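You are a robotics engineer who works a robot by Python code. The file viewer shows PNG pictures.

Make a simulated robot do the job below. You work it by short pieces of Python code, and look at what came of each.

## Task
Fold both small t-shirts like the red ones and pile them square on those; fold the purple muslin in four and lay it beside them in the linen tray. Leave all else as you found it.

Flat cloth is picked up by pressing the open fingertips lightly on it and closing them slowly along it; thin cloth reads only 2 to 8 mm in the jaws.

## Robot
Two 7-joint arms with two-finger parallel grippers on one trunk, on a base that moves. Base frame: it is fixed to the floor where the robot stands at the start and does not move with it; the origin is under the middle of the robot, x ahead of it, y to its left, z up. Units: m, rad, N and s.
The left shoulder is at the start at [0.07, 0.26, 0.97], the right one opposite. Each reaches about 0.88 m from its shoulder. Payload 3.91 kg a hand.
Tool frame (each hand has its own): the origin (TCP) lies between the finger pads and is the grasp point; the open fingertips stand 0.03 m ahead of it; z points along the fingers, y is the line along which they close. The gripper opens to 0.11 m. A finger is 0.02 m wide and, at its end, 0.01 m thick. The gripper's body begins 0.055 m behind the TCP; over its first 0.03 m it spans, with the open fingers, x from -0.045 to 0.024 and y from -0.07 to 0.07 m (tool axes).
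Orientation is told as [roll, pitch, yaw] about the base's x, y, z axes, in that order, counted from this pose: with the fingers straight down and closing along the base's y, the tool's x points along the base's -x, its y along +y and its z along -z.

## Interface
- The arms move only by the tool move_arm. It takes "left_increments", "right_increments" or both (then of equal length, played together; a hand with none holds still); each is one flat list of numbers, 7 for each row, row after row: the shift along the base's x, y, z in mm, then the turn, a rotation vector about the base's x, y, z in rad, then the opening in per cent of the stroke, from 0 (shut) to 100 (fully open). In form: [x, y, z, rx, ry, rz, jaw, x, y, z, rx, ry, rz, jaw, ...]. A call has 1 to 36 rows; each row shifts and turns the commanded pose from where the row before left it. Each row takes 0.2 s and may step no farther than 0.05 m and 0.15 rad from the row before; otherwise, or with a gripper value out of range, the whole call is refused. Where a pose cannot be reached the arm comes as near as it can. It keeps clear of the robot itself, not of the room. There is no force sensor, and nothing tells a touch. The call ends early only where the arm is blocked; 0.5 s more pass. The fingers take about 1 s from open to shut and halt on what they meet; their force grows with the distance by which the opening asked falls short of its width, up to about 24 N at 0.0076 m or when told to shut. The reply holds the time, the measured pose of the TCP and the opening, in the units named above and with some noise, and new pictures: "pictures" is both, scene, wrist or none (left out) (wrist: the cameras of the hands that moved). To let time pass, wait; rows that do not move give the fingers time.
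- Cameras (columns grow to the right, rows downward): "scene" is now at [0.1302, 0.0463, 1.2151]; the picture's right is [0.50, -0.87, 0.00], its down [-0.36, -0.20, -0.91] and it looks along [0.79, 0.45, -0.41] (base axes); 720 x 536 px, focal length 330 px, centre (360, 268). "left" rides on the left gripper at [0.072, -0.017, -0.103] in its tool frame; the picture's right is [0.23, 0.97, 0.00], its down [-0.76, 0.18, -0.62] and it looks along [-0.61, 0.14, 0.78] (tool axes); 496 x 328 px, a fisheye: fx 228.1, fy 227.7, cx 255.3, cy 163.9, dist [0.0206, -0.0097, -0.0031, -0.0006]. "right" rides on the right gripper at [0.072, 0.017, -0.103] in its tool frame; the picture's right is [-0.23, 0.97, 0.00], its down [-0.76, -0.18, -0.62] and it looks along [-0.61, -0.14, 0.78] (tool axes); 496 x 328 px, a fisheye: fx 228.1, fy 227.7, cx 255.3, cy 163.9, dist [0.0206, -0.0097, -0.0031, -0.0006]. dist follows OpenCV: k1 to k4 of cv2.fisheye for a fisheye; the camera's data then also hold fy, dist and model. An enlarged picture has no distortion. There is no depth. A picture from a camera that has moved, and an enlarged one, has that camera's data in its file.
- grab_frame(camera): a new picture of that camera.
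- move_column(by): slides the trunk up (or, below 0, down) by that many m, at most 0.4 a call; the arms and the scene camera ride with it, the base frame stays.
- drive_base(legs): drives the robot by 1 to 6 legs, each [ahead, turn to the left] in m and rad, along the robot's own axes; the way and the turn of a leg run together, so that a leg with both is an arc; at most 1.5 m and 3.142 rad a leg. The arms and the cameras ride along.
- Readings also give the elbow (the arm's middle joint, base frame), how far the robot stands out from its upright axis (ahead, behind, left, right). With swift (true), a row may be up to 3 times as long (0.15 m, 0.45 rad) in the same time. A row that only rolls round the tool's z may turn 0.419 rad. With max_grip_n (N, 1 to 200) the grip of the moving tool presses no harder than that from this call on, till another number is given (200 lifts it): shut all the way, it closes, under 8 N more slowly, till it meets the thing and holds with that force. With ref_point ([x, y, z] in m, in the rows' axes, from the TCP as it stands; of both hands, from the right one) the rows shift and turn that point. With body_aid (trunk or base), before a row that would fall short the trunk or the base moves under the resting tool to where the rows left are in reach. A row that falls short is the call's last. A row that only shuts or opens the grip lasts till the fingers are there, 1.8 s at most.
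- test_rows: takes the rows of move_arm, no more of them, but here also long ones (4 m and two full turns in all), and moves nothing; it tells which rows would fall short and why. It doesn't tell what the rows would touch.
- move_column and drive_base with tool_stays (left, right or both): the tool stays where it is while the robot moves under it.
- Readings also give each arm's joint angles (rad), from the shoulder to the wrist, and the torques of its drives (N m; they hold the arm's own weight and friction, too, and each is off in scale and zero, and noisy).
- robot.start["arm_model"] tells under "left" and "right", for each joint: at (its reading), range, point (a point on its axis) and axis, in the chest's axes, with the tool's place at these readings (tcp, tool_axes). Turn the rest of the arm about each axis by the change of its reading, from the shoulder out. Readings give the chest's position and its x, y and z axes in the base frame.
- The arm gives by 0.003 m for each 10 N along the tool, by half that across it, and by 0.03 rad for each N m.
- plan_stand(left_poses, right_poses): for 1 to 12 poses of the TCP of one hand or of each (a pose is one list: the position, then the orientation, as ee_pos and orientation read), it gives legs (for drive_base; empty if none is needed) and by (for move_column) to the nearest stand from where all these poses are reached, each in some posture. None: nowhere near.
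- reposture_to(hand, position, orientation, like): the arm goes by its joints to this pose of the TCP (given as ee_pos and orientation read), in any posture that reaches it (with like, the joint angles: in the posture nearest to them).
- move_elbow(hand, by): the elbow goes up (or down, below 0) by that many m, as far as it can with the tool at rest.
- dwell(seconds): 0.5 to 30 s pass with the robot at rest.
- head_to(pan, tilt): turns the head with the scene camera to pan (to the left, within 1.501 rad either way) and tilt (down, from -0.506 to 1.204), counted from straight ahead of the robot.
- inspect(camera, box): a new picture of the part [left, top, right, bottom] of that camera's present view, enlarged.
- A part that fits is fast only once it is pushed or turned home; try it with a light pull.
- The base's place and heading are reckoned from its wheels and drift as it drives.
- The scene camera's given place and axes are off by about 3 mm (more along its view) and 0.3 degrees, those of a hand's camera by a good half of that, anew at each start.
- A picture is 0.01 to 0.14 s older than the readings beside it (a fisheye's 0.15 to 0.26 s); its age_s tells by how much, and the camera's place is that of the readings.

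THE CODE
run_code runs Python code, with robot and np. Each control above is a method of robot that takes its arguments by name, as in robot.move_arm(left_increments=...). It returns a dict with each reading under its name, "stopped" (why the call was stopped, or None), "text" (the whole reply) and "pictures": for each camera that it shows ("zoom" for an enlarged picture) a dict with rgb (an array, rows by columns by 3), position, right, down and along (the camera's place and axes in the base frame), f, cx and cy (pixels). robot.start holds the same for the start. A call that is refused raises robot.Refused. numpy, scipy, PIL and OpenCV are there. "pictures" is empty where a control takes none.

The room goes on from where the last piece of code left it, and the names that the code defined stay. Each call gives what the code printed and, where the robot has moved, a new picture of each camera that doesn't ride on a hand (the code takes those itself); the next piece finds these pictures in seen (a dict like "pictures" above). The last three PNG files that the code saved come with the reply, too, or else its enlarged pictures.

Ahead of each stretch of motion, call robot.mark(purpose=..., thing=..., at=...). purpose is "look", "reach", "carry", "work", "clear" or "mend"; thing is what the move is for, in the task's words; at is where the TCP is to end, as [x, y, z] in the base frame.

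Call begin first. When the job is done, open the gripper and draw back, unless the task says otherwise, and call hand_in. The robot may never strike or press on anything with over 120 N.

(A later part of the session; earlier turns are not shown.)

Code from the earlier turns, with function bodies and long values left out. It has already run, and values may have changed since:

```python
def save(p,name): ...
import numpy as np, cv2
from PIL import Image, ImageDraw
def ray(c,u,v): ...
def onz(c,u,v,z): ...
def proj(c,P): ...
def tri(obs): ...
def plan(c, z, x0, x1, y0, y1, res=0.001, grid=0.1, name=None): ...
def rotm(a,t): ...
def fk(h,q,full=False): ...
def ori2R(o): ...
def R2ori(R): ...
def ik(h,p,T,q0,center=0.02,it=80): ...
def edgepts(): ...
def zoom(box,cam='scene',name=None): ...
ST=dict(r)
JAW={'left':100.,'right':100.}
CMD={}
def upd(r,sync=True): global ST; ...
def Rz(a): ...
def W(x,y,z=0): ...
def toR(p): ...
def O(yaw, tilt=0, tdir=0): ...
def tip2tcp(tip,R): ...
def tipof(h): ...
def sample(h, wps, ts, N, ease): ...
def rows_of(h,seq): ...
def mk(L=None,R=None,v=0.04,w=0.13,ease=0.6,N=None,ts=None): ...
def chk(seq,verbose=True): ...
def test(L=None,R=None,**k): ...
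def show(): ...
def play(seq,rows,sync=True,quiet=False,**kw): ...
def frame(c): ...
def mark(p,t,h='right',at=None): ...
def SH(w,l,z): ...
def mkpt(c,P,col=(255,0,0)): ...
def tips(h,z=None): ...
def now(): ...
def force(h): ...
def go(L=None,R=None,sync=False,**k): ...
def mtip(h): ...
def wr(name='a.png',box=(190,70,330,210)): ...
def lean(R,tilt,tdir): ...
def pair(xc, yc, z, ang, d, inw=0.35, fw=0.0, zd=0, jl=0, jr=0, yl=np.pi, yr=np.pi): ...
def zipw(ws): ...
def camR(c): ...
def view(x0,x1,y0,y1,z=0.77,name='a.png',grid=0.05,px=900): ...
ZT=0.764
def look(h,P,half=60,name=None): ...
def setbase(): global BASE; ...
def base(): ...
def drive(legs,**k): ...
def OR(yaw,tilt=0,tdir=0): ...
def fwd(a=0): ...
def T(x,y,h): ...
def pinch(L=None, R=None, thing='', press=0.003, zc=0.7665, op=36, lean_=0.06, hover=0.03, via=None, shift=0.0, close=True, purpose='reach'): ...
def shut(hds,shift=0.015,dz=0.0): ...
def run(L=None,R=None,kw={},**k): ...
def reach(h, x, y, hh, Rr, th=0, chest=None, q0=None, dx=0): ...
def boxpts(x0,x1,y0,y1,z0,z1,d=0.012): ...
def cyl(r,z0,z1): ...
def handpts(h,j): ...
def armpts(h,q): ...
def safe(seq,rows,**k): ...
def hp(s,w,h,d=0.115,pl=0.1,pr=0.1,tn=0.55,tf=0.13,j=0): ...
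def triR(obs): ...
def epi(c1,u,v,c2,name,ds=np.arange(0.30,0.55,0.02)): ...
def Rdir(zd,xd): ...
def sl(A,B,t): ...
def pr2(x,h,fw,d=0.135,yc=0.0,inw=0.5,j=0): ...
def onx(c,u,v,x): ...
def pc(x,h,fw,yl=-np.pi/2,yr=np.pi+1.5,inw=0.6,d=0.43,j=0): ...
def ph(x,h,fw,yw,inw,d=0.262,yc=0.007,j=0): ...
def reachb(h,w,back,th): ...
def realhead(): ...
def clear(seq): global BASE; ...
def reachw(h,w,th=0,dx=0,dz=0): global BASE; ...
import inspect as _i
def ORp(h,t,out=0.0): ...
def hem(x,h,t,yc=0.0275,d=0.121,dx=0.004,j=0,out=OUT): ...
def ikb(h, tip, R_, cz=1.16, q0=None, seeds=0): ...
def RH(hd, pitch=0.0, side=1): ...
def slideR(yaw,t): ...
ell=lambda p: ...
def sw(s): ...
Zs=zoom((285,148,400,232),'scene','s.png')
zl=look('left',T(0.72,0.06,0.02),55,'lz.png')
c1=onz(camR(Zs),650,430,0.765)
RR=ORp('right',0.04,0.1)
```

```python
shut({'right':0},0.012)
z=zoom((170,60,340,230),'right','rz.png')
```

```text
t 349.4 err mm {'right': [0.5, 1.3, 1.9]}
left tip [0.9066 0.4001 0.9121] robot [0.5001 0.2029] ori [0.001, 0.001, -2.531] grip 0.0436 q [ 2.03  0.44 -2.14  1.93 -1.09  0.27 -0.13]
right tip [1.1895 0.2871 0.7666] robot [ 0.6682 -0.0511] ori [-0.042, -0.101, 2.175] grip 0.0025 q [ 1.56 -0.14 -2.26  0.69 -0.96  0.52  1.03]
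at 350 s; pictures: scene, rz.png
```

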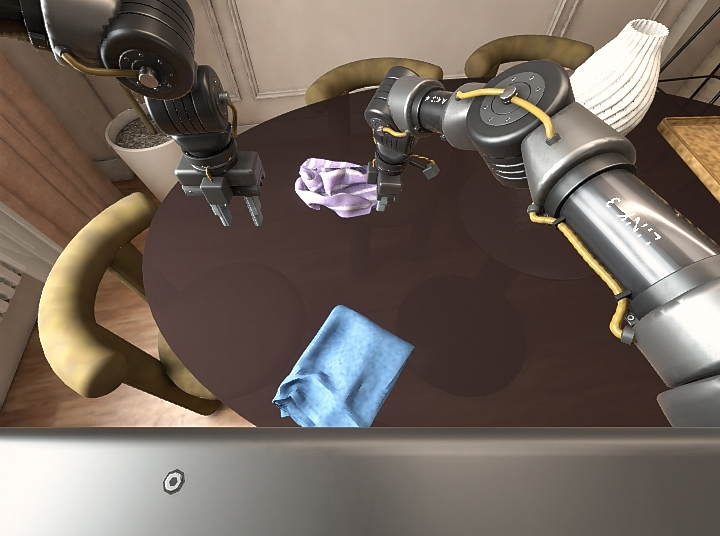

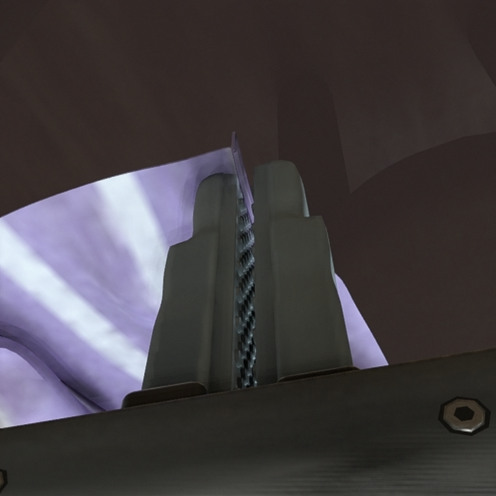

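```python
for hh in(0.3,0.4,0.5,0.6):
    print(hh,[reachw('right',(T(0.56,-0.1,hh),ORp('right',t,o),0)) for t,o in((0,0.2),(0,0.6),(0.4,0.6),(0,1.0),(0.4,1.0))])
mark('work','purple muslin',at=T(0.58,-0.09,0.36))
run(R=[(T(0.665,-0.05,0.06),RR,0),(T(0.63,-0.06,0.2),ORp('right',0.05,0.3),0),(T(0.58,-0.08,0.34),ORp('right',0.1,0.55),0)],v=0.035);show()
Zs=zoom((250,90,470,290),'scene','s.png')
c=frame('left');Image.fromarray(c['rgb']).resize((992,656),Image.LANCZOS).save('l.png')
```

```text
0.3 ['0.40 e1.54', '0.50 e1.65', '0.49 e2.03', '0.70 e1.71', '0.44 e2.07']
0.4 ['0.38 e1.36', '0.47 e1.52', '0.47 e1.91', '0.64 e1.64', '0.51 e2.01']
0.5 ['0.07 e1.11', '0.46 e1.27', '0.43 e1.69', '0.59 e1.46', '0.60 e1.85']
0.6 ['    -     ', '0.25 e0.96', '0.39 e1.36', '0.56 e1.18', '0.52 e1.59']
right rows 11 max err 0.0000 0.000 min margin 0.27 at 0 q end [ 2.09  0.49 -1.78  1.6  -0.98  0.55  1.39]
hand gap 0.169 arm gap 0.155 lowest body z 0.862
t 352.3 err mm {'right': [0.0, 0.6, 1.0]}
left tip [0.9071 0.4006 0.9116] robot [0.5007 0.203 ] ori [0.001, -0.001, -2.531] grip 0.0436 q [ 2.03  0.44 -2.14  1.93 -1.09  0.27 -0.13]
right tip [1.1334 0.2137 1.105 ] robot [ 0.5803 -0.0795] ori [-0.098, -0.552, 2.176] grip 0.0025 q [ 2.03  0.49 -1.68  1.58 -1.08  0.52  1.35]
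at 354 s; pictures: scene, s.png, l.png
```

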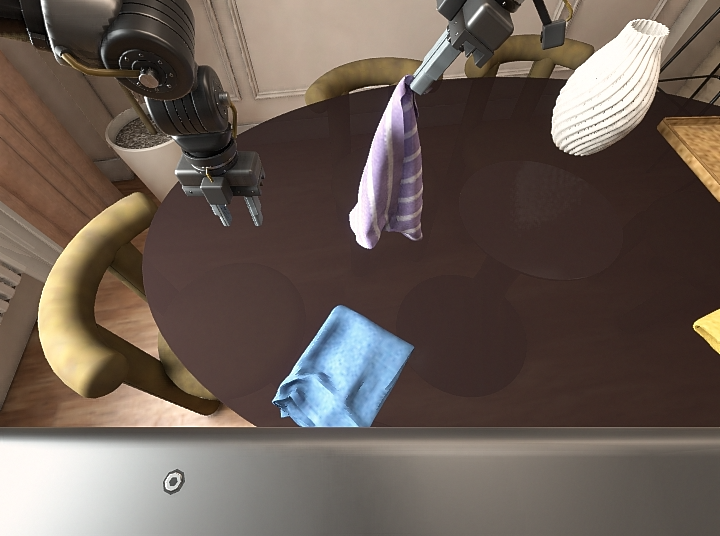

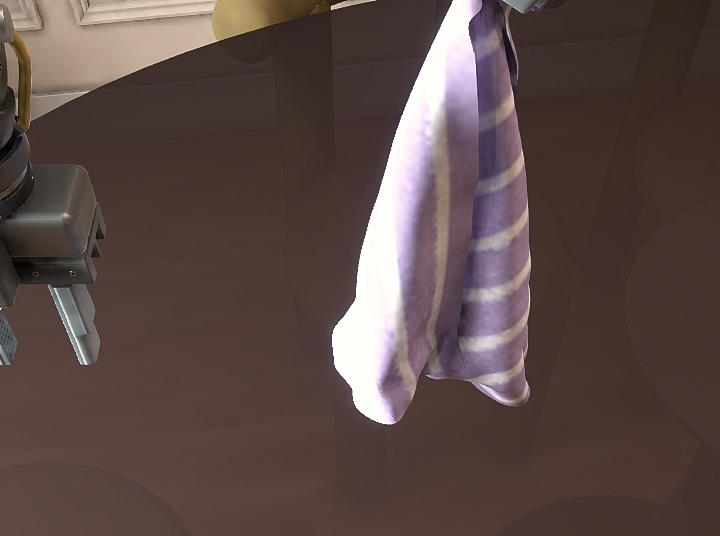

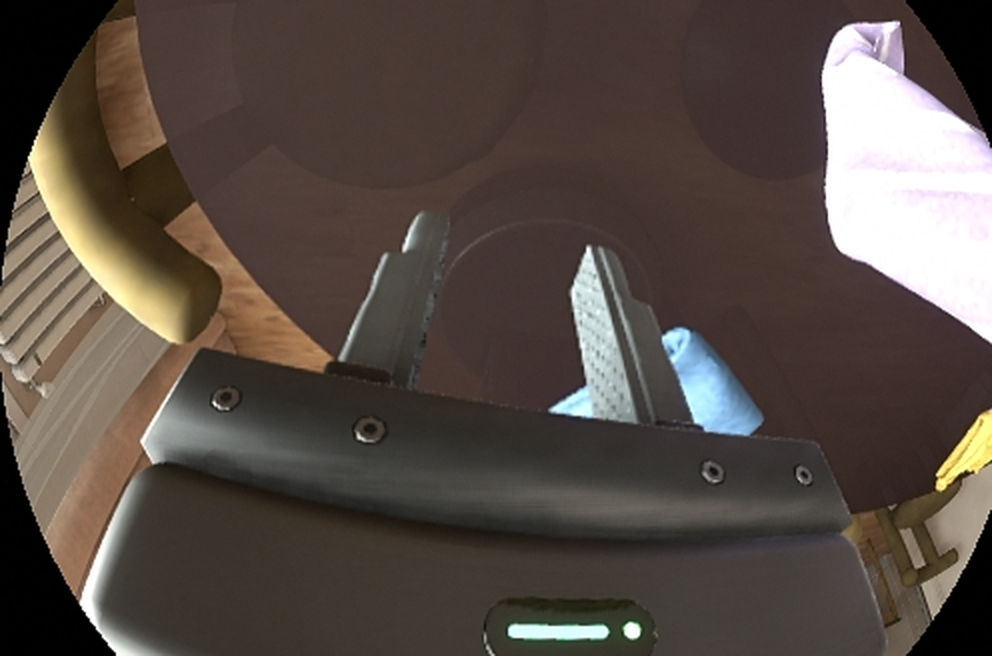

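```python
run(R=[(T(0.55,-0.07,0.47),ORp('right',0.15,0.8),0),(T(0.52,-0.06,0.59),ORp('right',0.2,1.0),0)],
    L=[(T(0.49,0.19,0.15),lean(OR(np.pi+0.5),0.3,base()[1]-1.2),45),(T(0.48,0.17,0.15),lean(OR(np.pi+1.1),0.6,base()[1]-1.2),50)],v=0.03);show()
Zs=zoom((270,60,490,290),'scene','s.png')
c=frame('left');Image.fromarray(c['rgb']).resize((992,656),Image.LANCZOS).save('l.png')
```

```text
left rows 11 max err 0.0000 0.000 min margin 0.32 at 10 q end [ 1.65  0.91 -1.69  2.19 -0.9  -0.04  0.8 ]
right rows 11 max err 0.0000 0.000 min margin 0.44 at 0 q end [ 2.25  0.63 -1.42  1.6  -0.9   0.67  1.74]
hand gap 0.216 arm gap 0.230 lowest body z 0.946
t 356.4 err mm {'left': [-1.5, 0.4, -0.7], 'right': [-0.1, 0.3, -1.2]}
left tip [0.9074 0.362  0.9134] robot [0.479  0.1712] ori [0.475, -0.383, -1.535] grip 0.0546 q [ 1.83  0.89 -1.95  2.2  -0.73 -0.03  0.81]
right tip [1.0727 0.1956 1.3528] robot [ 0.5201 -0.0598] ori [-0.196, -1.001, 2.172] grip 0.0025 q [ 2.19  0.62 -1.31  1.58 -1.    0.63  1.69]
at 359 s; pictures: scene, s.png, l.png
```

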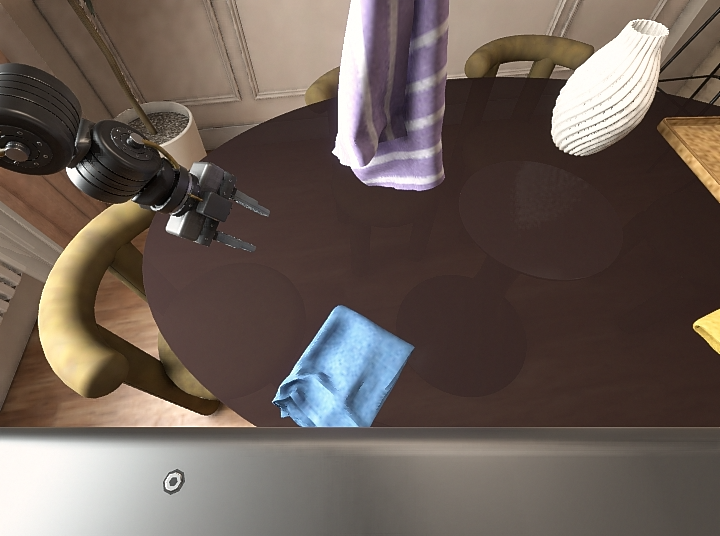

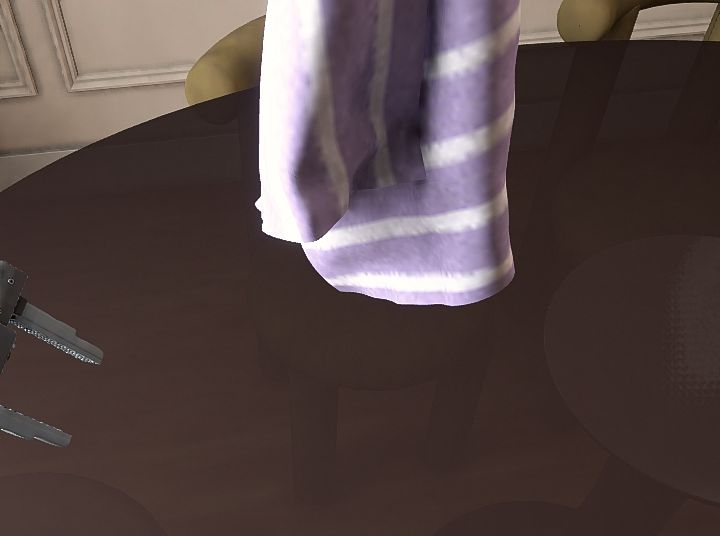

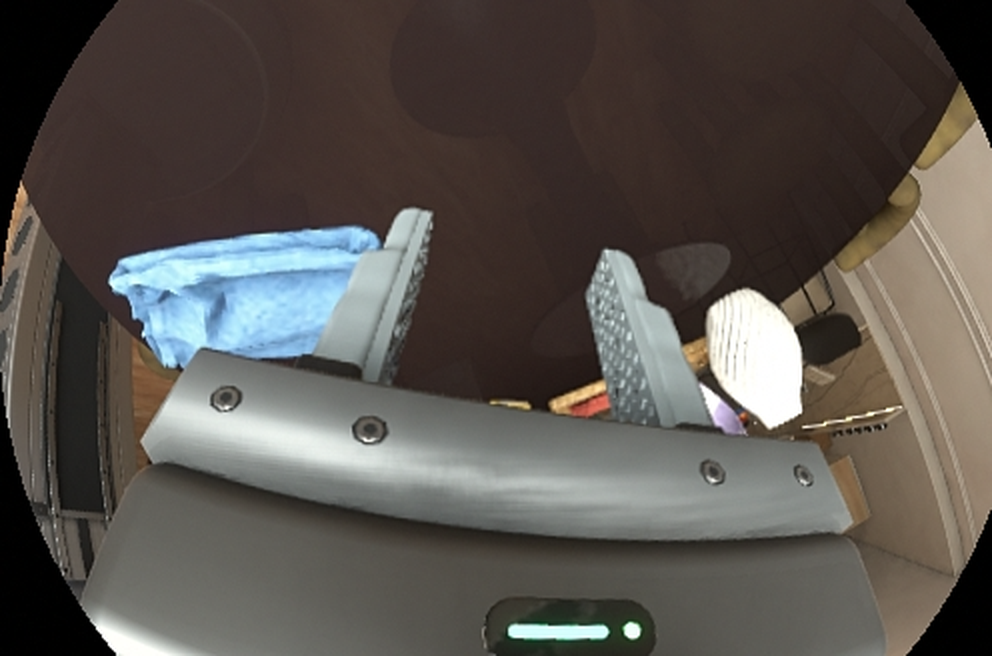

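```python
c2=frame('right');Image.fromarray(c2['rgb']).resize((992,656),Image.LANCZOS).save('r.png')
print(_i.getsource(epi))
o,d=ray(camR(Zs),425,182)
for x in(0.44,0.47,0.5,0.53,0.56): 
    p=o+d*(x-o[0])/d[0];print(p.round(3),'len',np.linalg.norm(p-toR(tipof('right'))).round(3),proj(camR(c2),p).round(0))
zr=look('right',T(0.5,-0.04,0.22),50,'rz.png')
Zs2=zoom((340,90,450,200),'scene','s.png')
```

```text
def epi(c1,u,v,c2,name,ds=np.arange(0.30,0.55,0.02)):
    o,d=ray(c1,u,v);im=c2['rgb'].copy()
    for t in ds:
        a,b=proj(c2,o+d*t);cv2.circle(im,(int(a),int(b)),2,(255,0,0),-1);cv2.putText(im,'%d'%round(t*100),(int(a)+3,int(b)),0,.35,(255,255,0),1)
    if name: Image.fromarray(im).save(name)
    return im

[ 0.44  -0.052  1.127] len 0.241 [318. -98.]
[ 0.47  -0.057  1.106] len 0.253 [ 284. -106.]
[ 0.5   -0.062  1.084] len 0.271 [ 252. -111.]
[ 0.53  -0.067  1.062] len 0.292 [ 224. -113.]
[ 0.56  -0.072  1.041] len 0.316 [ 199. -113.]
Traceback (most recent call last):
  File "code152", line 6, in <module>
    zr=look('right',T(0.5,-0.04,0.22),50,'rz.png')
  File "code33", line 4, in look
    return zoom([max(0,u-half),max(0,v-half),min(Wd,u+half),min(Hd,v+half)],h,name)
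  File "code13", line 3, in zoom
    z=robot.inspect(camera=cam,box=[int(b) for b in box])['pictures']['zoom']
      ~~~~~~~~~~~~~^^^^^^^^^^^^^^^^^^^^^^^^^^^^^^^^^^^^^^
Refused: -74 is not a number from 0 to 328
at 359 s; pictures: r.png
```

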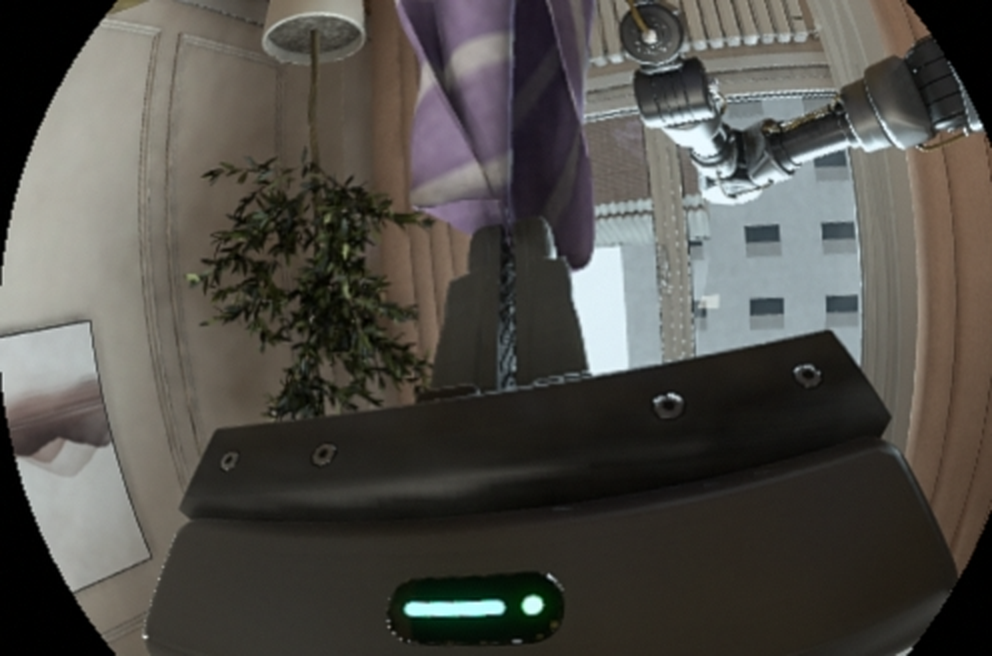

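```python
Rr0=CMD['right'][1]
def Rh(hd,pitch,cam='up'):
    # left hand: pointing along hd (robot frame), pitched down; closing level; camera above
    A=hd+base()[1];zd=[np.cos(A)*np.cos(pitch),np.sin(A)*np.cos(pitch),-np.sin(pitch)]
    return Rdir(zd,[0,0,1] if cam=='up' else [0,0,-1])
for rot_ in(-1.5,-1.9):
  for x,hh in((0.6,0.52),(0.66,0.5),(0.7,0.5)):
    print(rot_,x,[reachw('right',(T(x,y,hh),Rz(rot_)@ORp('right',0.0,o),0)) for y,o in((-0.05,0.8),(-0.1,0.8),(-0.05,1.0))])
for x in(0.56,0.62,0.68):
  for cam in('up','down'):
    print(x,cam,[reachw('left',(T(x,-0.04,0.2),Rh(hd,pt,cam),0)) for hd,pt in((-0.3,0.3),(-0.3,0.7),(-0.6,0.3),(-0.6,0.7),(-0.9,0.3))])
```

```text
-1.5 0.6 ['0.03 e1.57', '0.07 e1.66', '    -     ']
-1.5 0.66 ['0.19 e1.37', '0.22 e1.47', '0.05 e1.59']
-1.5 0.7 ['0.23 e1.16', '0.25 e1.27', '0.21 e1.41']
-1.9 0.6 ['    -     ', '    -     ', '    -     ']
-1.9 0.66 ['    -     ', '    -     ', '    -     ']
-1.9 0.7 ['0.07 e0.81', '0.08 e1.02', '    -     ']
0.56 up ['    -     ', '0.32 e2.00', '0.37 e2.15', '0.47 e2.04', '0.43 e2.08']
0.56 down ['0.40 e2.11', '    -     ', '0.37 e2.15', '0.35 e2.04', '0.43 e2.08']
0.62 up ['0.51 e1.91', '0.39 e1.79', '0.55 e1.96', '0.60 e1.83', '0.63 e1.88']
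0.62 down ['0.57 e1.95', '0.07 e1.78', '0.55 e1.96', '0.50 e1.82', '0.64 e1.88']
0.68 up ['0.57 e1.74', '0.47 e1.56', '0.76 e1.75', '0.64 e1.60', '0.86 e1.65']
0.68 down ['0.66 e1.75', '0.33 e1.53', '0.76 e1.75', '0.58 e1.58', '0.86 e1.65']
at 359 s; pictures: none, as the robot has not moved
```

```python
mark('reach','purple muslin',at=T(0.56,0.08,0.2))
RRh=Rz(-1.6)@ORp('right',0.0,0.8)
run(R=[(T(0.62,-0.07,0.545),Rz(-0.8)@ORp('right',0.0,0.85),0),(T(0.69,-0.08,0.50),RRh,0)],
    L=[(T(0.52,0.13,0.17),Rh(-0.95,0.6,'down'),50),(T(0.57,0.07,0.185),Rh(-0.65,0.35,'down'),50)],v=0.02,w=0.09);show()
r=robot.dwell(seconds=1.0);upd(r,False)
Zs=zoom((320,20,480,190),'scene','s.png')
c=frame('left');Image.fromarray(c['rgb']).resize((992,656),Image.LANCZOS).save('l.png')
```

```text
left rows 22 max err 0.0000 0.000 min margin 0.26 at 14 q end [ 0.94  0.73 -1.18  2.22 -0.33 -0.85  1.36]
right rows 22 max err 0.0000 0.000 min margin 0.21 at 21 q end [ 2.39  0.07 -1.93  1.25 -1.26  0.12  2.78]
hand gap 0.268 arm gap 0.307 lowest body z 0.892
t 363.5 err mm {'left': [-1.3, 1.2, -1.7], 'right': [-1.5, 1.0, 0.1]}
left tip [1.0384 0.3317 0.9472] robot [0.5694 0.0716] ori [-0.001, -1.216, -0.05] grip 0.0546 q [ 1.35  0.75 -1.78  2.22  0.04 -0.84  1.45]
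right tip [1.2224 0.2769 1.2642] robot [ 0.6894 -0.0783] ori [-0.005, -0.803, 0.583] grip 0.0025 q [ 2.37  0.08 -1.87  1.23 -1.3   0.08  2.75]
at 366 s; pictures: scene, s.png, l.png
```

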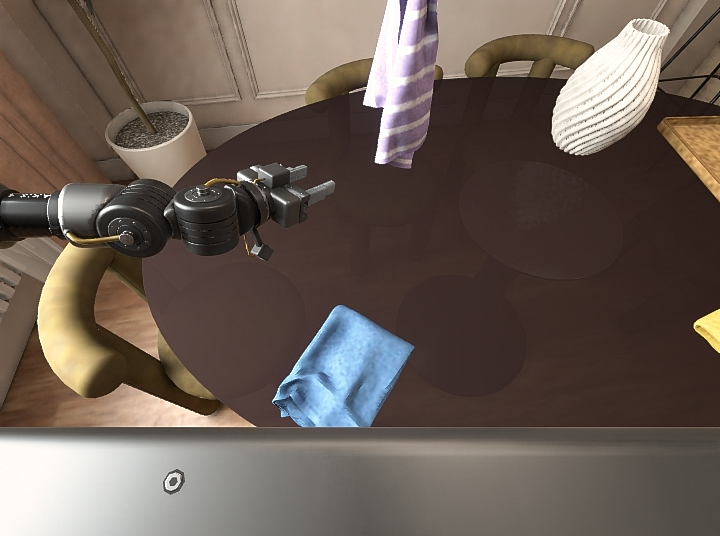

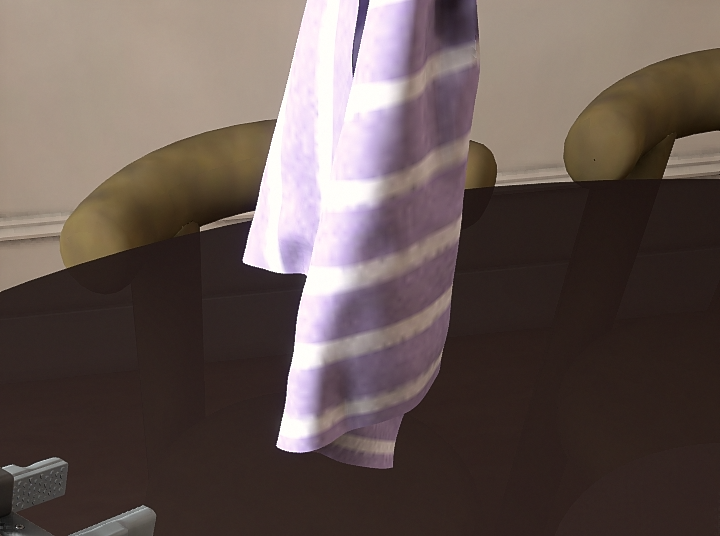

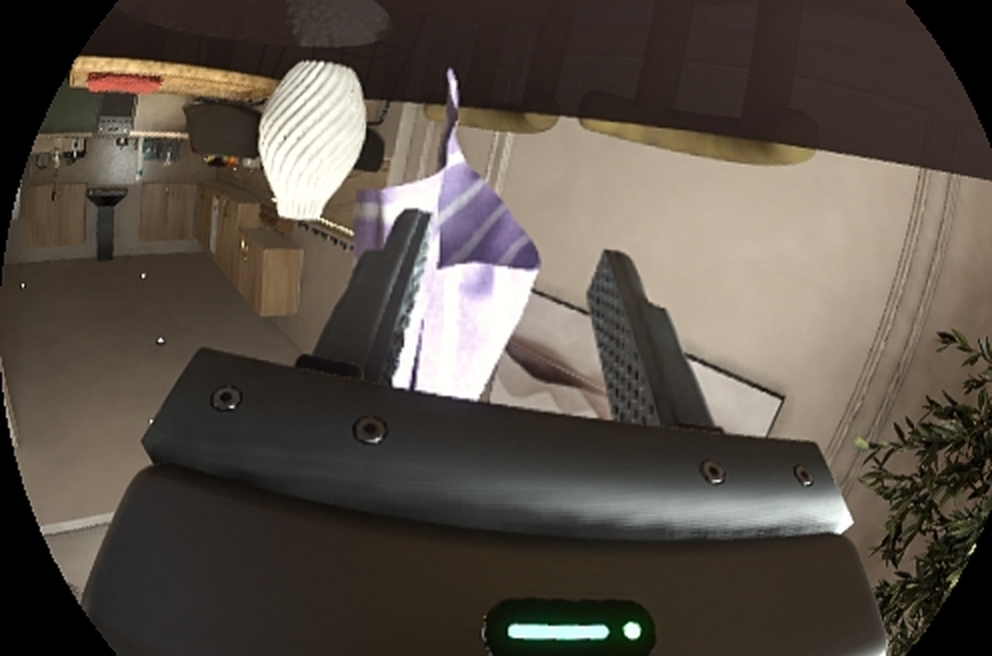

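```python
zl=zoom((150,20,310,200),'left');im=zl['rgb'];print(im.shape)
Image.fromarray(im).resize((im.shape[1]*2,im.shape[0]*2),Image.LANCZOS).save('lz.png')
for nm,(u,v) in dict(bulge=(243,263),c3=(277,450),c4=(393,467),x=(306,274)).items():
    o,d=ray(Zs,u,v)
    print(nm,[(t,(proj(zl,o+d*t)*2).round(0).tolist()) for t in np.arange(0.6,0.82,0.03).round(2)])
```

```text
(496, 496, 3)
bulge [(np.float64(0.6), [458.0, 950.0]), (np.float64(0.63), [529.0, 877.0]), (np.float64(0.66), [593.0, 813.0]), (np.float64(0.69), [649.0, 755.0]), (np.float64(0.72), [700.0, 703.0]), (np.float64(0.75), [745.0, 656.0]), (np.float64(0.78), [787.0, 614.0]), (np.float64(0.81), [825.0, 575.0])]
c3 [(np.float64(0.6), [271.0, 655.0]), (np.float64(0.63), [365.0, 567.0]), (np.float64(0.66), [447.0, 490.0]), (np.float64(0.69), [520.0, 421.0]), (np.float64(0.72), [585.0, 360.0]), (np.float64(0.75), [644.0, 305.0]), (np.float64(0.78), [697.0, 255.0]), (np.float64(0.81), [746.0, 209.0])]
c4 [(np.float64(0.6), [52.0, 569.0]), (np.float64(0.63), [141.0, 490.0]), (np.float64(0.66), [219.0, 420.0]), (np.float64(0.69), [289.0, 357.0]), (np.float64(0.72), [351.0, 302.0]), (np.float64(0.75), [408.0, 251.0]), (np.float64(0.78), [459.0, 206.0]), (np.float64(0.81), [505.0, 164.0])]
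x [(np.float64(0.6), [364.0, 894.0]), (np.float64(0.63), [433.0, 825.0]), (np.float64(0.66), [495.0, 763.0]), (np.float64(0.69), [550.0, 708.0]), (np.float64(0.72), [600.0, 659.0]), (np.float64(0.75), [645.0, 614.0]), (np.float64(0.78), [686.0, 573.0]), (np.float64(0.81), [723.0, 536.0])]
at 366 s; pictures: lz.png
```

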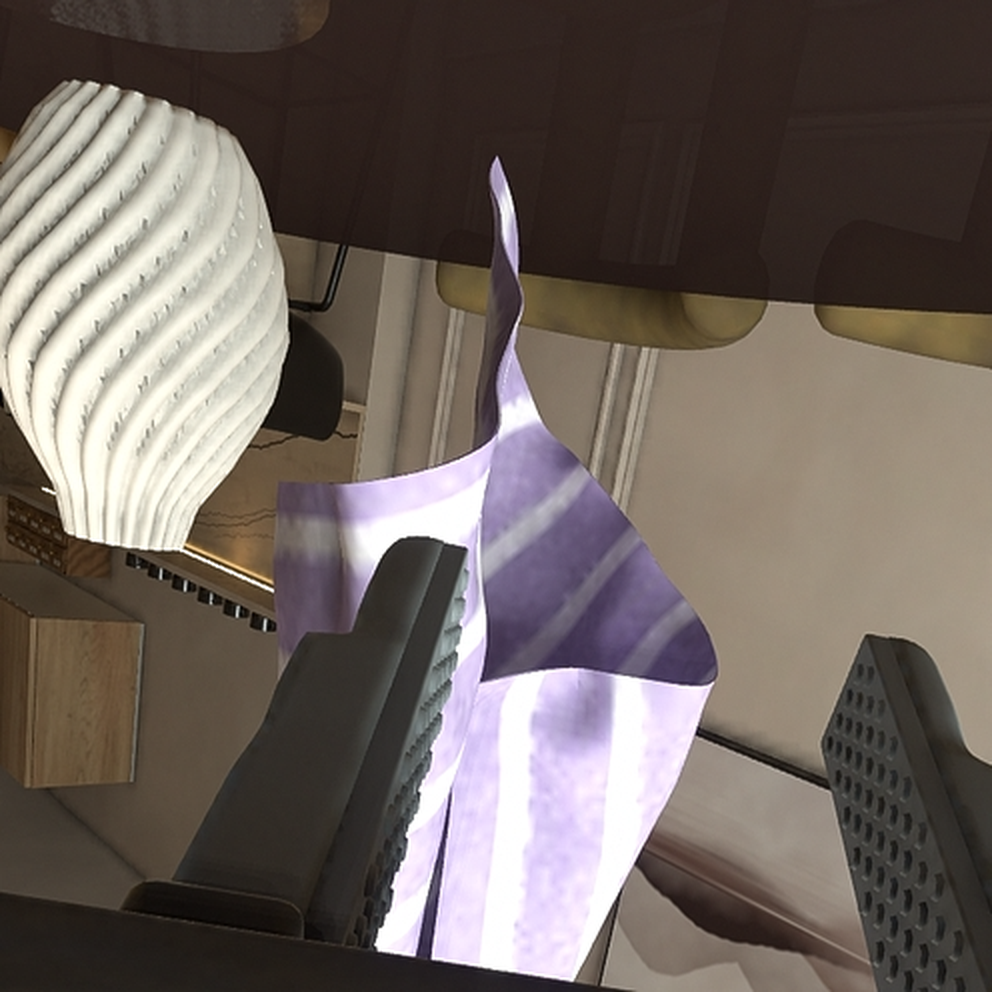

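```python
tp=toR(tipof('right'))
for nm,(u,v),(a_,b_) in (('bulge2',(243,263),(715,685)),('bulge3',(277,450),(497,440)),('c4',(393,467),(497,157)),('c3',(440,368),(280,484)),('x',(306,274),(570,668))):
    p,e=triR([(Zs,u,v),(zl,a_/2,b_/2)]);print(nm,p.round(3),e,np.linalg.norm(p-tp).round(3))
o,d=ray(zl,240,341)
for t in np.arange(0.24,0.36,0.015):
    p=o+d*t;print(round(t,3),toR(p).round(3),proj(Zs,p).round(0),np.linalg.norm(toR(p)-tp).round(3))
o,d=ray(zl,140,242)
for t in np.arange(0.24,0.36,0.015):
    p=o+d*t;print(round(t,3),toR(p).round(3),proj(Zs,p).round(0),np.linalg.norm(toR(p)-tp).round(3))
Zs2=zoom((355,0,455,110),'scene','s.png')
```

```text
bulge2 [ 0.748 -0.005  0.983] [0.0003, 0.0003] 0.297
bulge3 [ 0.645 -0.026  0.923] [0.0002, 0.0002] 0.348
c4 [ 0.729 -0.117  0.837] [0.0015, 0.0015] 0.43
c3 [ 0.672 -0.128  0.954] [0.0072, 0.0072] 0.314
x [ 0.723 -0.045  0.989] [0.0024, 0.0024] 0.279
0.24 [0.622 0.    0.975] [235. 403.] 0.307
0.255 [ 0.633 -0.009  0.978] [252. 386.] 0.3
0.27 [ 0.644 -0.018  0.982] [268. 369.] 0.293
0.285 [ 0.656 -0.028  0.985] [284. 352.] 0.286
0.3 [ 0.667 -0.037  0.988] [300. 335.] 0.281
0.315 [ 0.678 -0.047  0.991] [315. 318.] 0.275
0.33 [ 0.689 -0.056  0.994] [331. 302.] 0.271
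0.345 [ 0.701 -0.065  0.997] [346. 286.] 0.268
0.24 [ 0.591 -0.036  0.942] [298. 486.] 0.34
0.255 [ 0.601 -0.048  0.943] [318. 474.] 0.335
0.27 [ 0.61  -0.059  0.944] [337. 461.] 0.331
0.285 [ 0.619 -0.071  0.945] [356. 449.] 0.327
0.3 [ 0.629 -0.083  0.946] [375. 438.] 0.324
0.315 [ 0.638 -0.094  0.947] [393. 426.] 0.322
0.33 [ 0.647 -0.106  0.948] [411. 414.] 0.32
0.345 [ 0.657 -0.118  0.949] [429. 403.] 0.319
at 366 s; pictures: s.png
```

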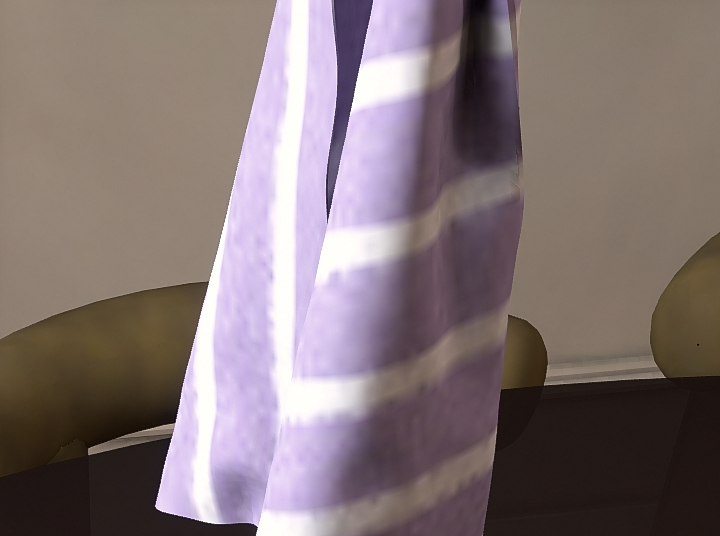

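```python
Rr0=CMD['right'][1]
ws=[(T(0.69-0.02*s,-0.08,0.50),Rr0@Rz(-np.pi*s),0) for s in np.linspace(0,1,7)[1:]]
run(R=ws,w=0.14,ease=0.3)
r=robot.dwell(seconds=1.5);upd(r,False);show()
Zs=zoom((320,20,480,190),'scene','s.png')
zl=zoom((130,20,330,220),'left');im=zl['rgb']
Image.fromarray(im).resize((im.shape[1]*2,im.shape[0]*2),Image.LANCZOS).save('lz.png')
```

```text
right rows 25 max err 0.0000 0.000 min margin 0.21 at 0 q end [ 2.48  0.08 -2.04  1.38 -1.16  0.19 -0.24]
hand gap 0.271 arm gap 0.311 lowest body z 0.892
t 371.0 err mm {'right': [-0.3, 1.1, -0.4]}
left tip [1.0381 0.332  0.9471] robot [0.5693 0.072 ] ori [-0.001, -1.216, -0.05] grip 0.0546 q [ 1.35  0.75 -1.78  2.22  0.04 -0.84  1.45]
right tip [1.207  0.2652 1.2634] robot [ 0.6701 -0.0791] ori [-0.003, 0.8, -2.568] grip 0.0025 q [ 2.56  0.04 -2.19  1.42 -1.    0.27 -0.16]
at 375 s; pictures: scene, s.png, lz.png
```

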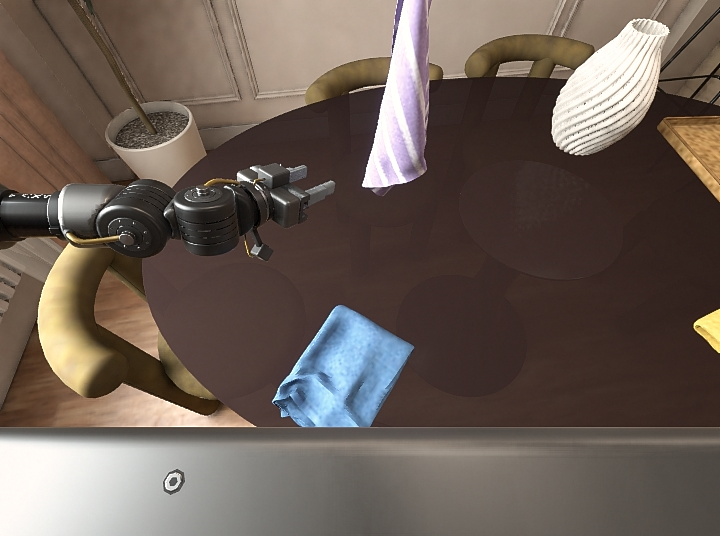

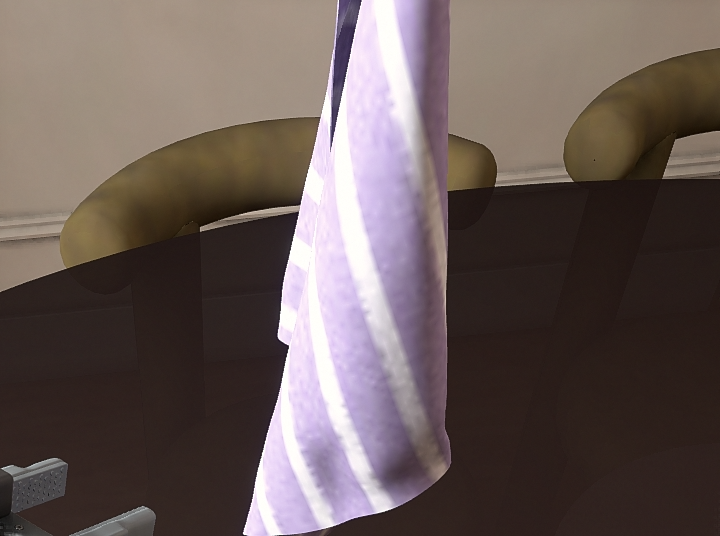

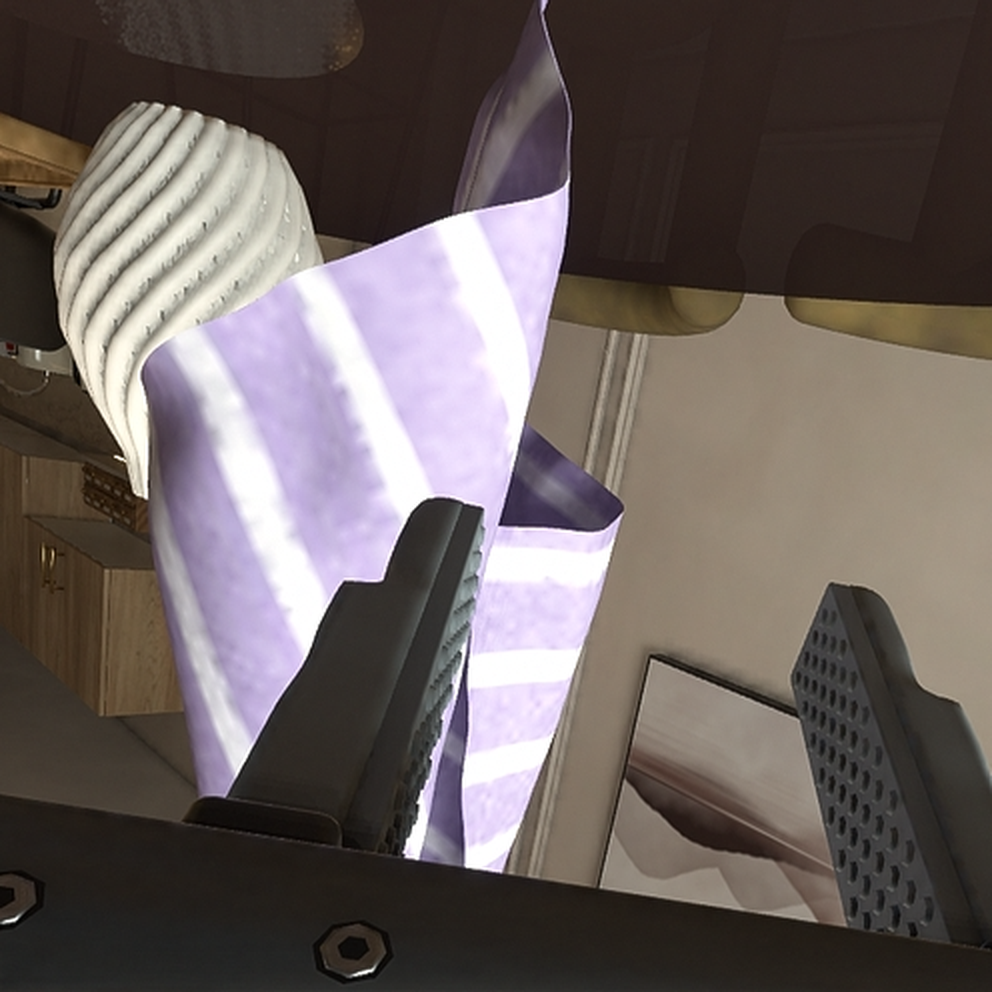

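```python
tp=toR(tipof('right'))
Zs3=zoom((350,120,440,205),'scene','s.png')
for nm,(u,v),(a_,b_) in (('bulge far',(278,338),(622,512)),('bulge near',(243,535),(568,185)),('right',(451,463),(145,368))):
    p,e=triR([(Zs,u,v),(zl,a_/2,b_/2)]);print(nm,p.round(3),e,np.linalg.norm(p-tp).round(3))
for uv in((500,525),(478,522),(465,760)):
  o,d=ray(zl,uv[0]/2,uv[1]/2);print(uv)
  for t in np.arange(0.24,0.38,0.02):
    p=o+d*t;print(round(t,3),toR(p).round(3),proj(Zs,p).round(0),np.linalg.norm(toR(p)-tp).round(3))
c2=frame('right');Image.fromarray(c2['rgb']).resize((992,656),Image.LANCZOS).save('r.png')
```

```text
bulge far [ 0.72  -0.029  0.948] [0.0027, 0.0027] 0.324
bulge near [ 0.627 -0.004  0.87 ] [0.0005, 0.0005] 0.404
right [ 0.607 -0.13   0.937] [0.0065, 0.0065] 0.336
(500, 525)
0.24 [ 0.623 -0.004  0.95 ] [243. 438.] 0.326
0.26 [ 0.638 -0.017  0.952] [264. 418.] 0.32
0.28 [ 0.653 -0.03   0.954] [286. 399.] 0.314
0.3 [ 0.668 -0.043  0.956] [306. 380.] 0.31
0.32 [ 0.683 -0.056  0.958] [326. 362.] 0.307
0.34 [ 0.699 -0.069  0.96 ] [346. 344.] 0.305
0.36 [ 0.714 -0.081  0.963] [366. 326.] 0.305
0.38 [ 0.729 -0.094  0.965] [385. 309.] 0.305
(478, 522)
0.24 [ 0.619 -0.008  0.951] [250. 442.] 0.326
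0.26 [ 0.634 -0.021  0.953] [272. 422.] 0.319
0.28 [ 0.649 -0.035  0.955] [294. 403.] 0.313
0.3 [ 0.664 -0.048  0.957] [315. 385.] 0.309
0.32 [ 0.678 -0.061  0.959] [336. 366.] 0.306
0.34 [ 0.693 -0.075  0.961] [356. 348.] 0.304
0.36 [ 0.708 -0.088  0.963] [377. 331.] 0.303
0.38 [ 0.723 -0.101  0.965] [396. 313.] 0.304
(465, 760)
0.24 [0.613 0.006 1.01 ] [225. 359.] 0.274
0.26 [ 0.627 -0.006  1.017] [248. 331.] 0.261
0.28 [ 0.641 -0.018  1.024] [270. 303.] 0.249
0.3 [ 0.656 -0.03   1.031] [292. 275.] 0.238
0.32 [ 0.67  -0.042  1.039] [314. 247.] 0.229
0.34 [ 0.684 -0.054  1.046] [336. 220.] 0.22
0.36 [ 0.698 -0.066  1.053] [358. 193.] 0.214
0.38 [ 0.713 -0.079  1.06 ] [379. 166.] 0.209
at 377 s; pictures: s.png, r.png
```

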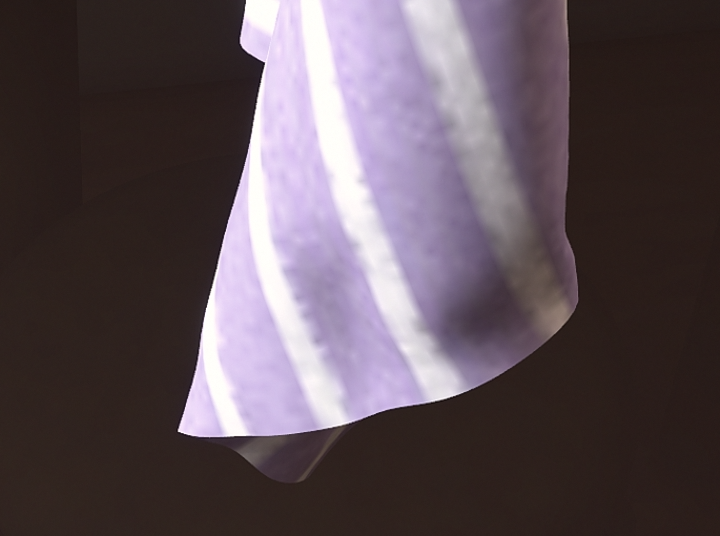

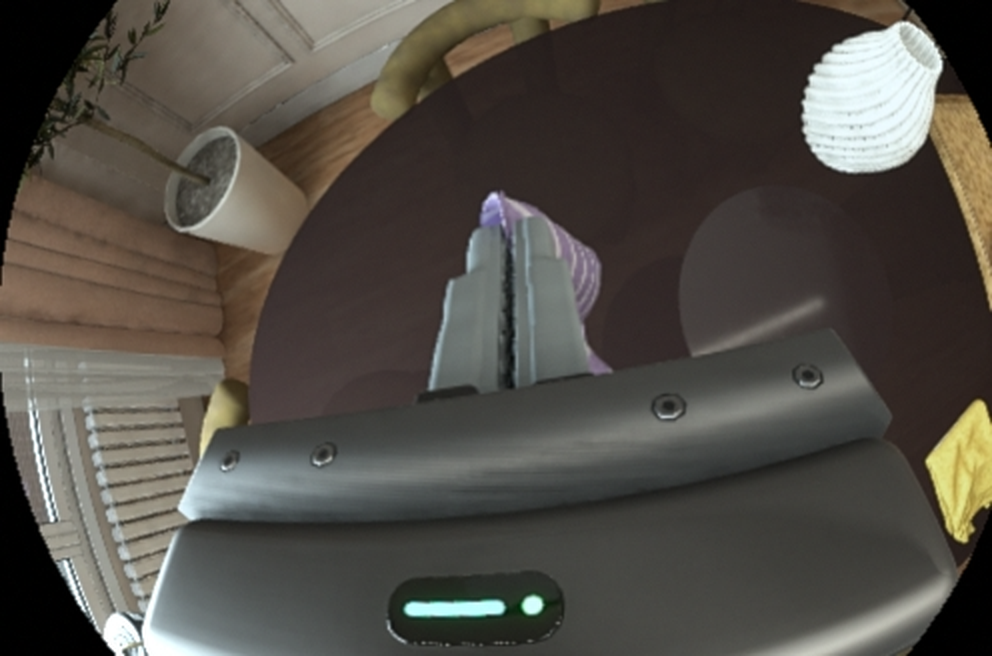

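```python
def Rr_(yaw,t): return lean(OR(yaw),t,base()[1]+yaw-np.pi)
print(np.abs(Rr_(np.pi,0.8)-CMD['right'][1]).max())
mark('work','purple muslin',at=T(0.58,-0.27,0.08))
Lh=ORp('left',0,0.45)
Lw=[(T(0.53,0.17,0.19),sl(CMD['left'][1],Lh,0.45),45),(T(0.52,0.22,0.17),sl(CMD['left'][1],Lh,0.85),40),(T(0.52,0.23,0.15),Lh,36),(T(0.52,0.22,0.13),Lh,36),(T(0.52,0.2,0.12),Lh,36)]
Rw=[(T(0.64,-0.02,0.47),Rr_(np.pi-0.3,0.7),0),(T(0.61,0.0,0.41),Rr_(np.pi-0.55,0.55),0),(T(0.59,-0.08,0.30),Rr_(np.pi-0.55,0.4),0),(T(0.585,-0.18,0.16),Rr_(np.pi-0.5,0.2),0),(T(0.585,-0.265,0.05),Rr_(np.pi-0.4,0.0),0)]
run(L=Lw,R=Rw,v=0.025,w=0.1);show()
Zm=view(0.42,0.8,-0.32,0.25,ZT+0.015,'v.png')
zl=look('left',T(0.58,0.03,0.02),70,'lz.png')
```

```text
0.024240136243519395
left rows 33 max err 0.0000 0.000 min margin 0.26 at 3 q end [ 1.7   0.77 -1.81  1.84 -1.    0.26  1.12]
right rows 33 max err 0.0000 0.000 min margin 0.02 at 12 q end [ 1.74  0.46 -2.12  1.47 -1.12  0.2  -0.17]
hand gap 0.212 arm gap 0.218 lowest body z 0.896
t 380.1 err mm {'left': [-13.4, 7.4, 54.7], 'right': [-132.1, 229.1, 394.3]}
time: 380.1
left_ee_pos: [0.9038, 0.4272, 0.9657]
left_orientation: [0.102, -0.686, -0.746]
left_grip_width: 0.0462
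left_joint angles: [1.827, 0.99, -1.902, 2.058, -0.71, 0.145, 1.384]
left_joint torques: [14.2, -2.5, 11.39, -0.52, 1.34, 0.01, 0.0]
left_elbow: [0.5351, 0.5791, 1.2111]
right_ee_pos: [1.1109, 0.293, 1.2383]
right_orientation: [-0.003, 0.64, -2.936]
right_grip_width: 0.0025
right_joint angles: [2.438, -0.276, -2.08, 1.077, -1.414, 0.44, 0.031]
right_joint torques: [22.26, 8.85, 0.86, -8.05, -0.05, -0.9, 0.01]
right_elbow: [0.9435, 0.02, 1.4232]
right hand out of reach, approached as far as the arm can: row 11 (row 11: the arm would meet the robot's body; short by 0.013 m and 0.052 rad)
left joints allow a turn about the tool's z of: [4.363, -1.571]
right joints allow a turn about the tool's z of: [2.967, 0.0]
trunk travel left (down, up): [-0.669, 0.271]
robot x, y, heading: [0.6138, -0.0457, 0.605]
stands out: [0.635, 0.284, 0.636, 0.33]
chest position: [0.6105, -0.0504, 1.158]
chest axes: [[0.8221, 0.5693, -0.0002], [-0.5693, 0.8221, -0.0002], [0.0001, 0.0003, 1.0]]
head pan, tilt: [0.0, 0.998]
left tip [0.9198 0.4166 0.9426] robot [0.5203 0.209 ] ori [0.102, -0.686, -0.746] grip 0.0462 q [ 1.83  0.99 -1.9   2.06 -0.71  0.14  1.38]
right tip [1.1284 0.2967 1.2142] robot [ 0.6235 -0.0084] ori [-0.003, 0.64, -2.936] grip 0.0025 q [ 2.44 -0.28 -2.08  1.08 -1.41  0.44  0.03]
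at 382 s; pictures: scene, v.png, lz.png
```

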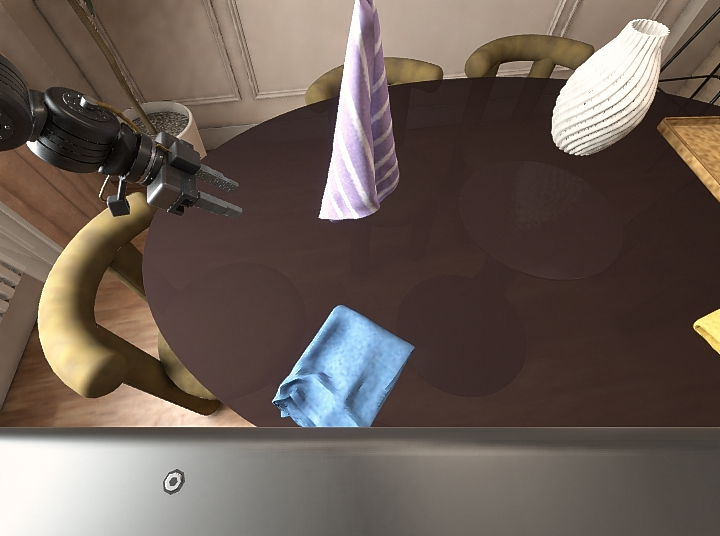

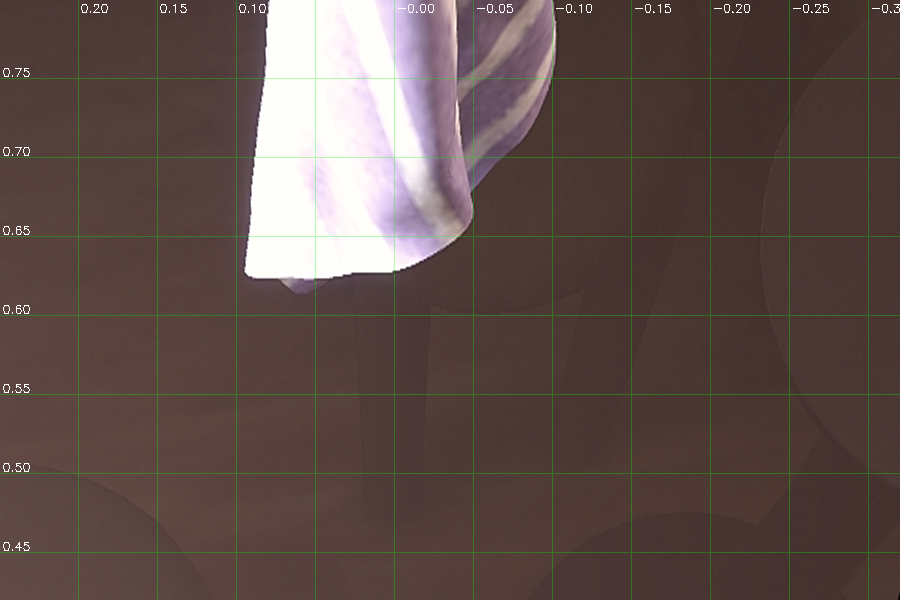

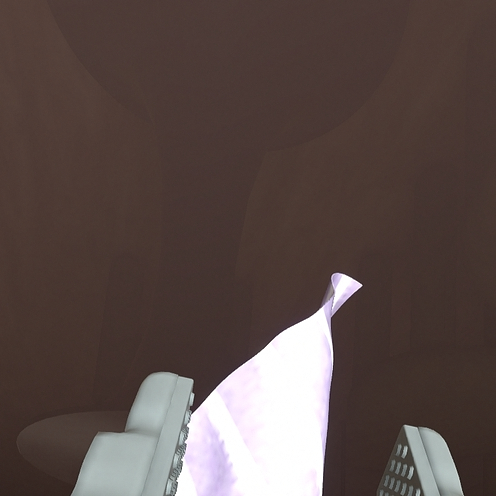

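```python
upd(ST,True);JAW['left']=42.0;JAW['right']=0.0
print(toR(tipof('left')),toR(tipof('right')))
_play0=play
def play(seq,rows,sync=True,quiet=False,**kw):
    N=len(next(iter(rows.values())))
    for i in range(0,N,36):
        r=robot.move_arm(**{h+'_increments':a[i:i+36].ravel().tolist() for h,a in rows.items()},**kw)
        if r['stopped'] or 'out of reach' in r['text']:
            keep=dict(JAW);print('STOPPED',r['stopped']);upd(r,True)
            for h in JAW: JAW[h]=0.0 if keep[h]==0 else r[h+'_grip_width']/0.0011
            print(r['text']);raise RuntimeError('stopped')
    err={h:(np.array(r[h+'_ee_pos'])-s[-1][0])*1000 for h,s in seq.items()}
    for h,s in seq.items(): CMD[h]=s[-1][:2];JAW[h]=s[-1][2]
    upd(r,sync)
    if not quiet: print('t',r['time'],'err mm',{h:e.round(1).tolist() for h,e in err.items()})
    if max(np.linalg.norm(e) for e in err.values())>12: print(r['text'])
    return r
Lw=[(T(0.52,0.23,0.165),sl(CMD['left'][1],Lh,0.5),40),(T(0.52,0.23,0.15),Lh,36),(T(0.52,0.22,0.13),Lh,36),(T(0.52,0.2,0.12),Lh,36)]
Rw=[(T(0.625,-0.035,0.39),Rr_(np.pi-0.42,0.5),0),(T(0.61,-0.11,0.28),Rr_(np.pi-0.52,0.35),0),(T(0.595,-0.20,0.15),Rr_(np.pi-0.5,0.2),0),(T(0.585,-0.28,0.05),Rr_(np.pi-0.4,0.0),0)]
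mark('work','purple muslin',at=T(0.585,-0.28,0.08))
run(L=Lw,R=Rw,v=0.025,w=0.1);show()
Zm=view(0.42,0.8,-0.32,0.25,ZT+0.015,'v.png')
zl=look('left',T(0.58,0.03,0.02),70,'lz.png')
```

```text
[0.5203 0.209  0.9426] [ 0.6235 -0.0084  1.2142]
left rows 20 max err 0.0000 0.000 min margin 0.43 at 8 q end [ 1.7   0.77 -1.82  1.84 -1.    0.26  1.12]
right rows 20 max err 0.0000 0.000 min margin 0.12 at 0 q end [ 1.74  0.49 -2.12  1.46 -1.12  0.2  -0.2 ]
hand gap 0.247 arm gap 0.261 lowest body z 0.899
t 386.0 err mm {'left': [3.1, -0.6, -0.4], 'right': [-0.0, -1.4, -0.0]}
left tip [0.9277 0.4085 0.8836] robot [0.5222 0.1978] ori [-0.003, -0.449, -0.958] grip 0.0403 q [ 1.81  0.74 -2.    1.84 -0.86  0.3   1.17]
right tip [1.2516 0.0504 0.814 ] robot [ 0.5844 -0.281 ] ori [-0.007, 0.004, -2.936] grip 0.0024 q [ 1.78  0.49 -2.19  1.48 -1.06  0.22 -0.17]
at 386 s; pictures: scene, v.png, lz.png
```

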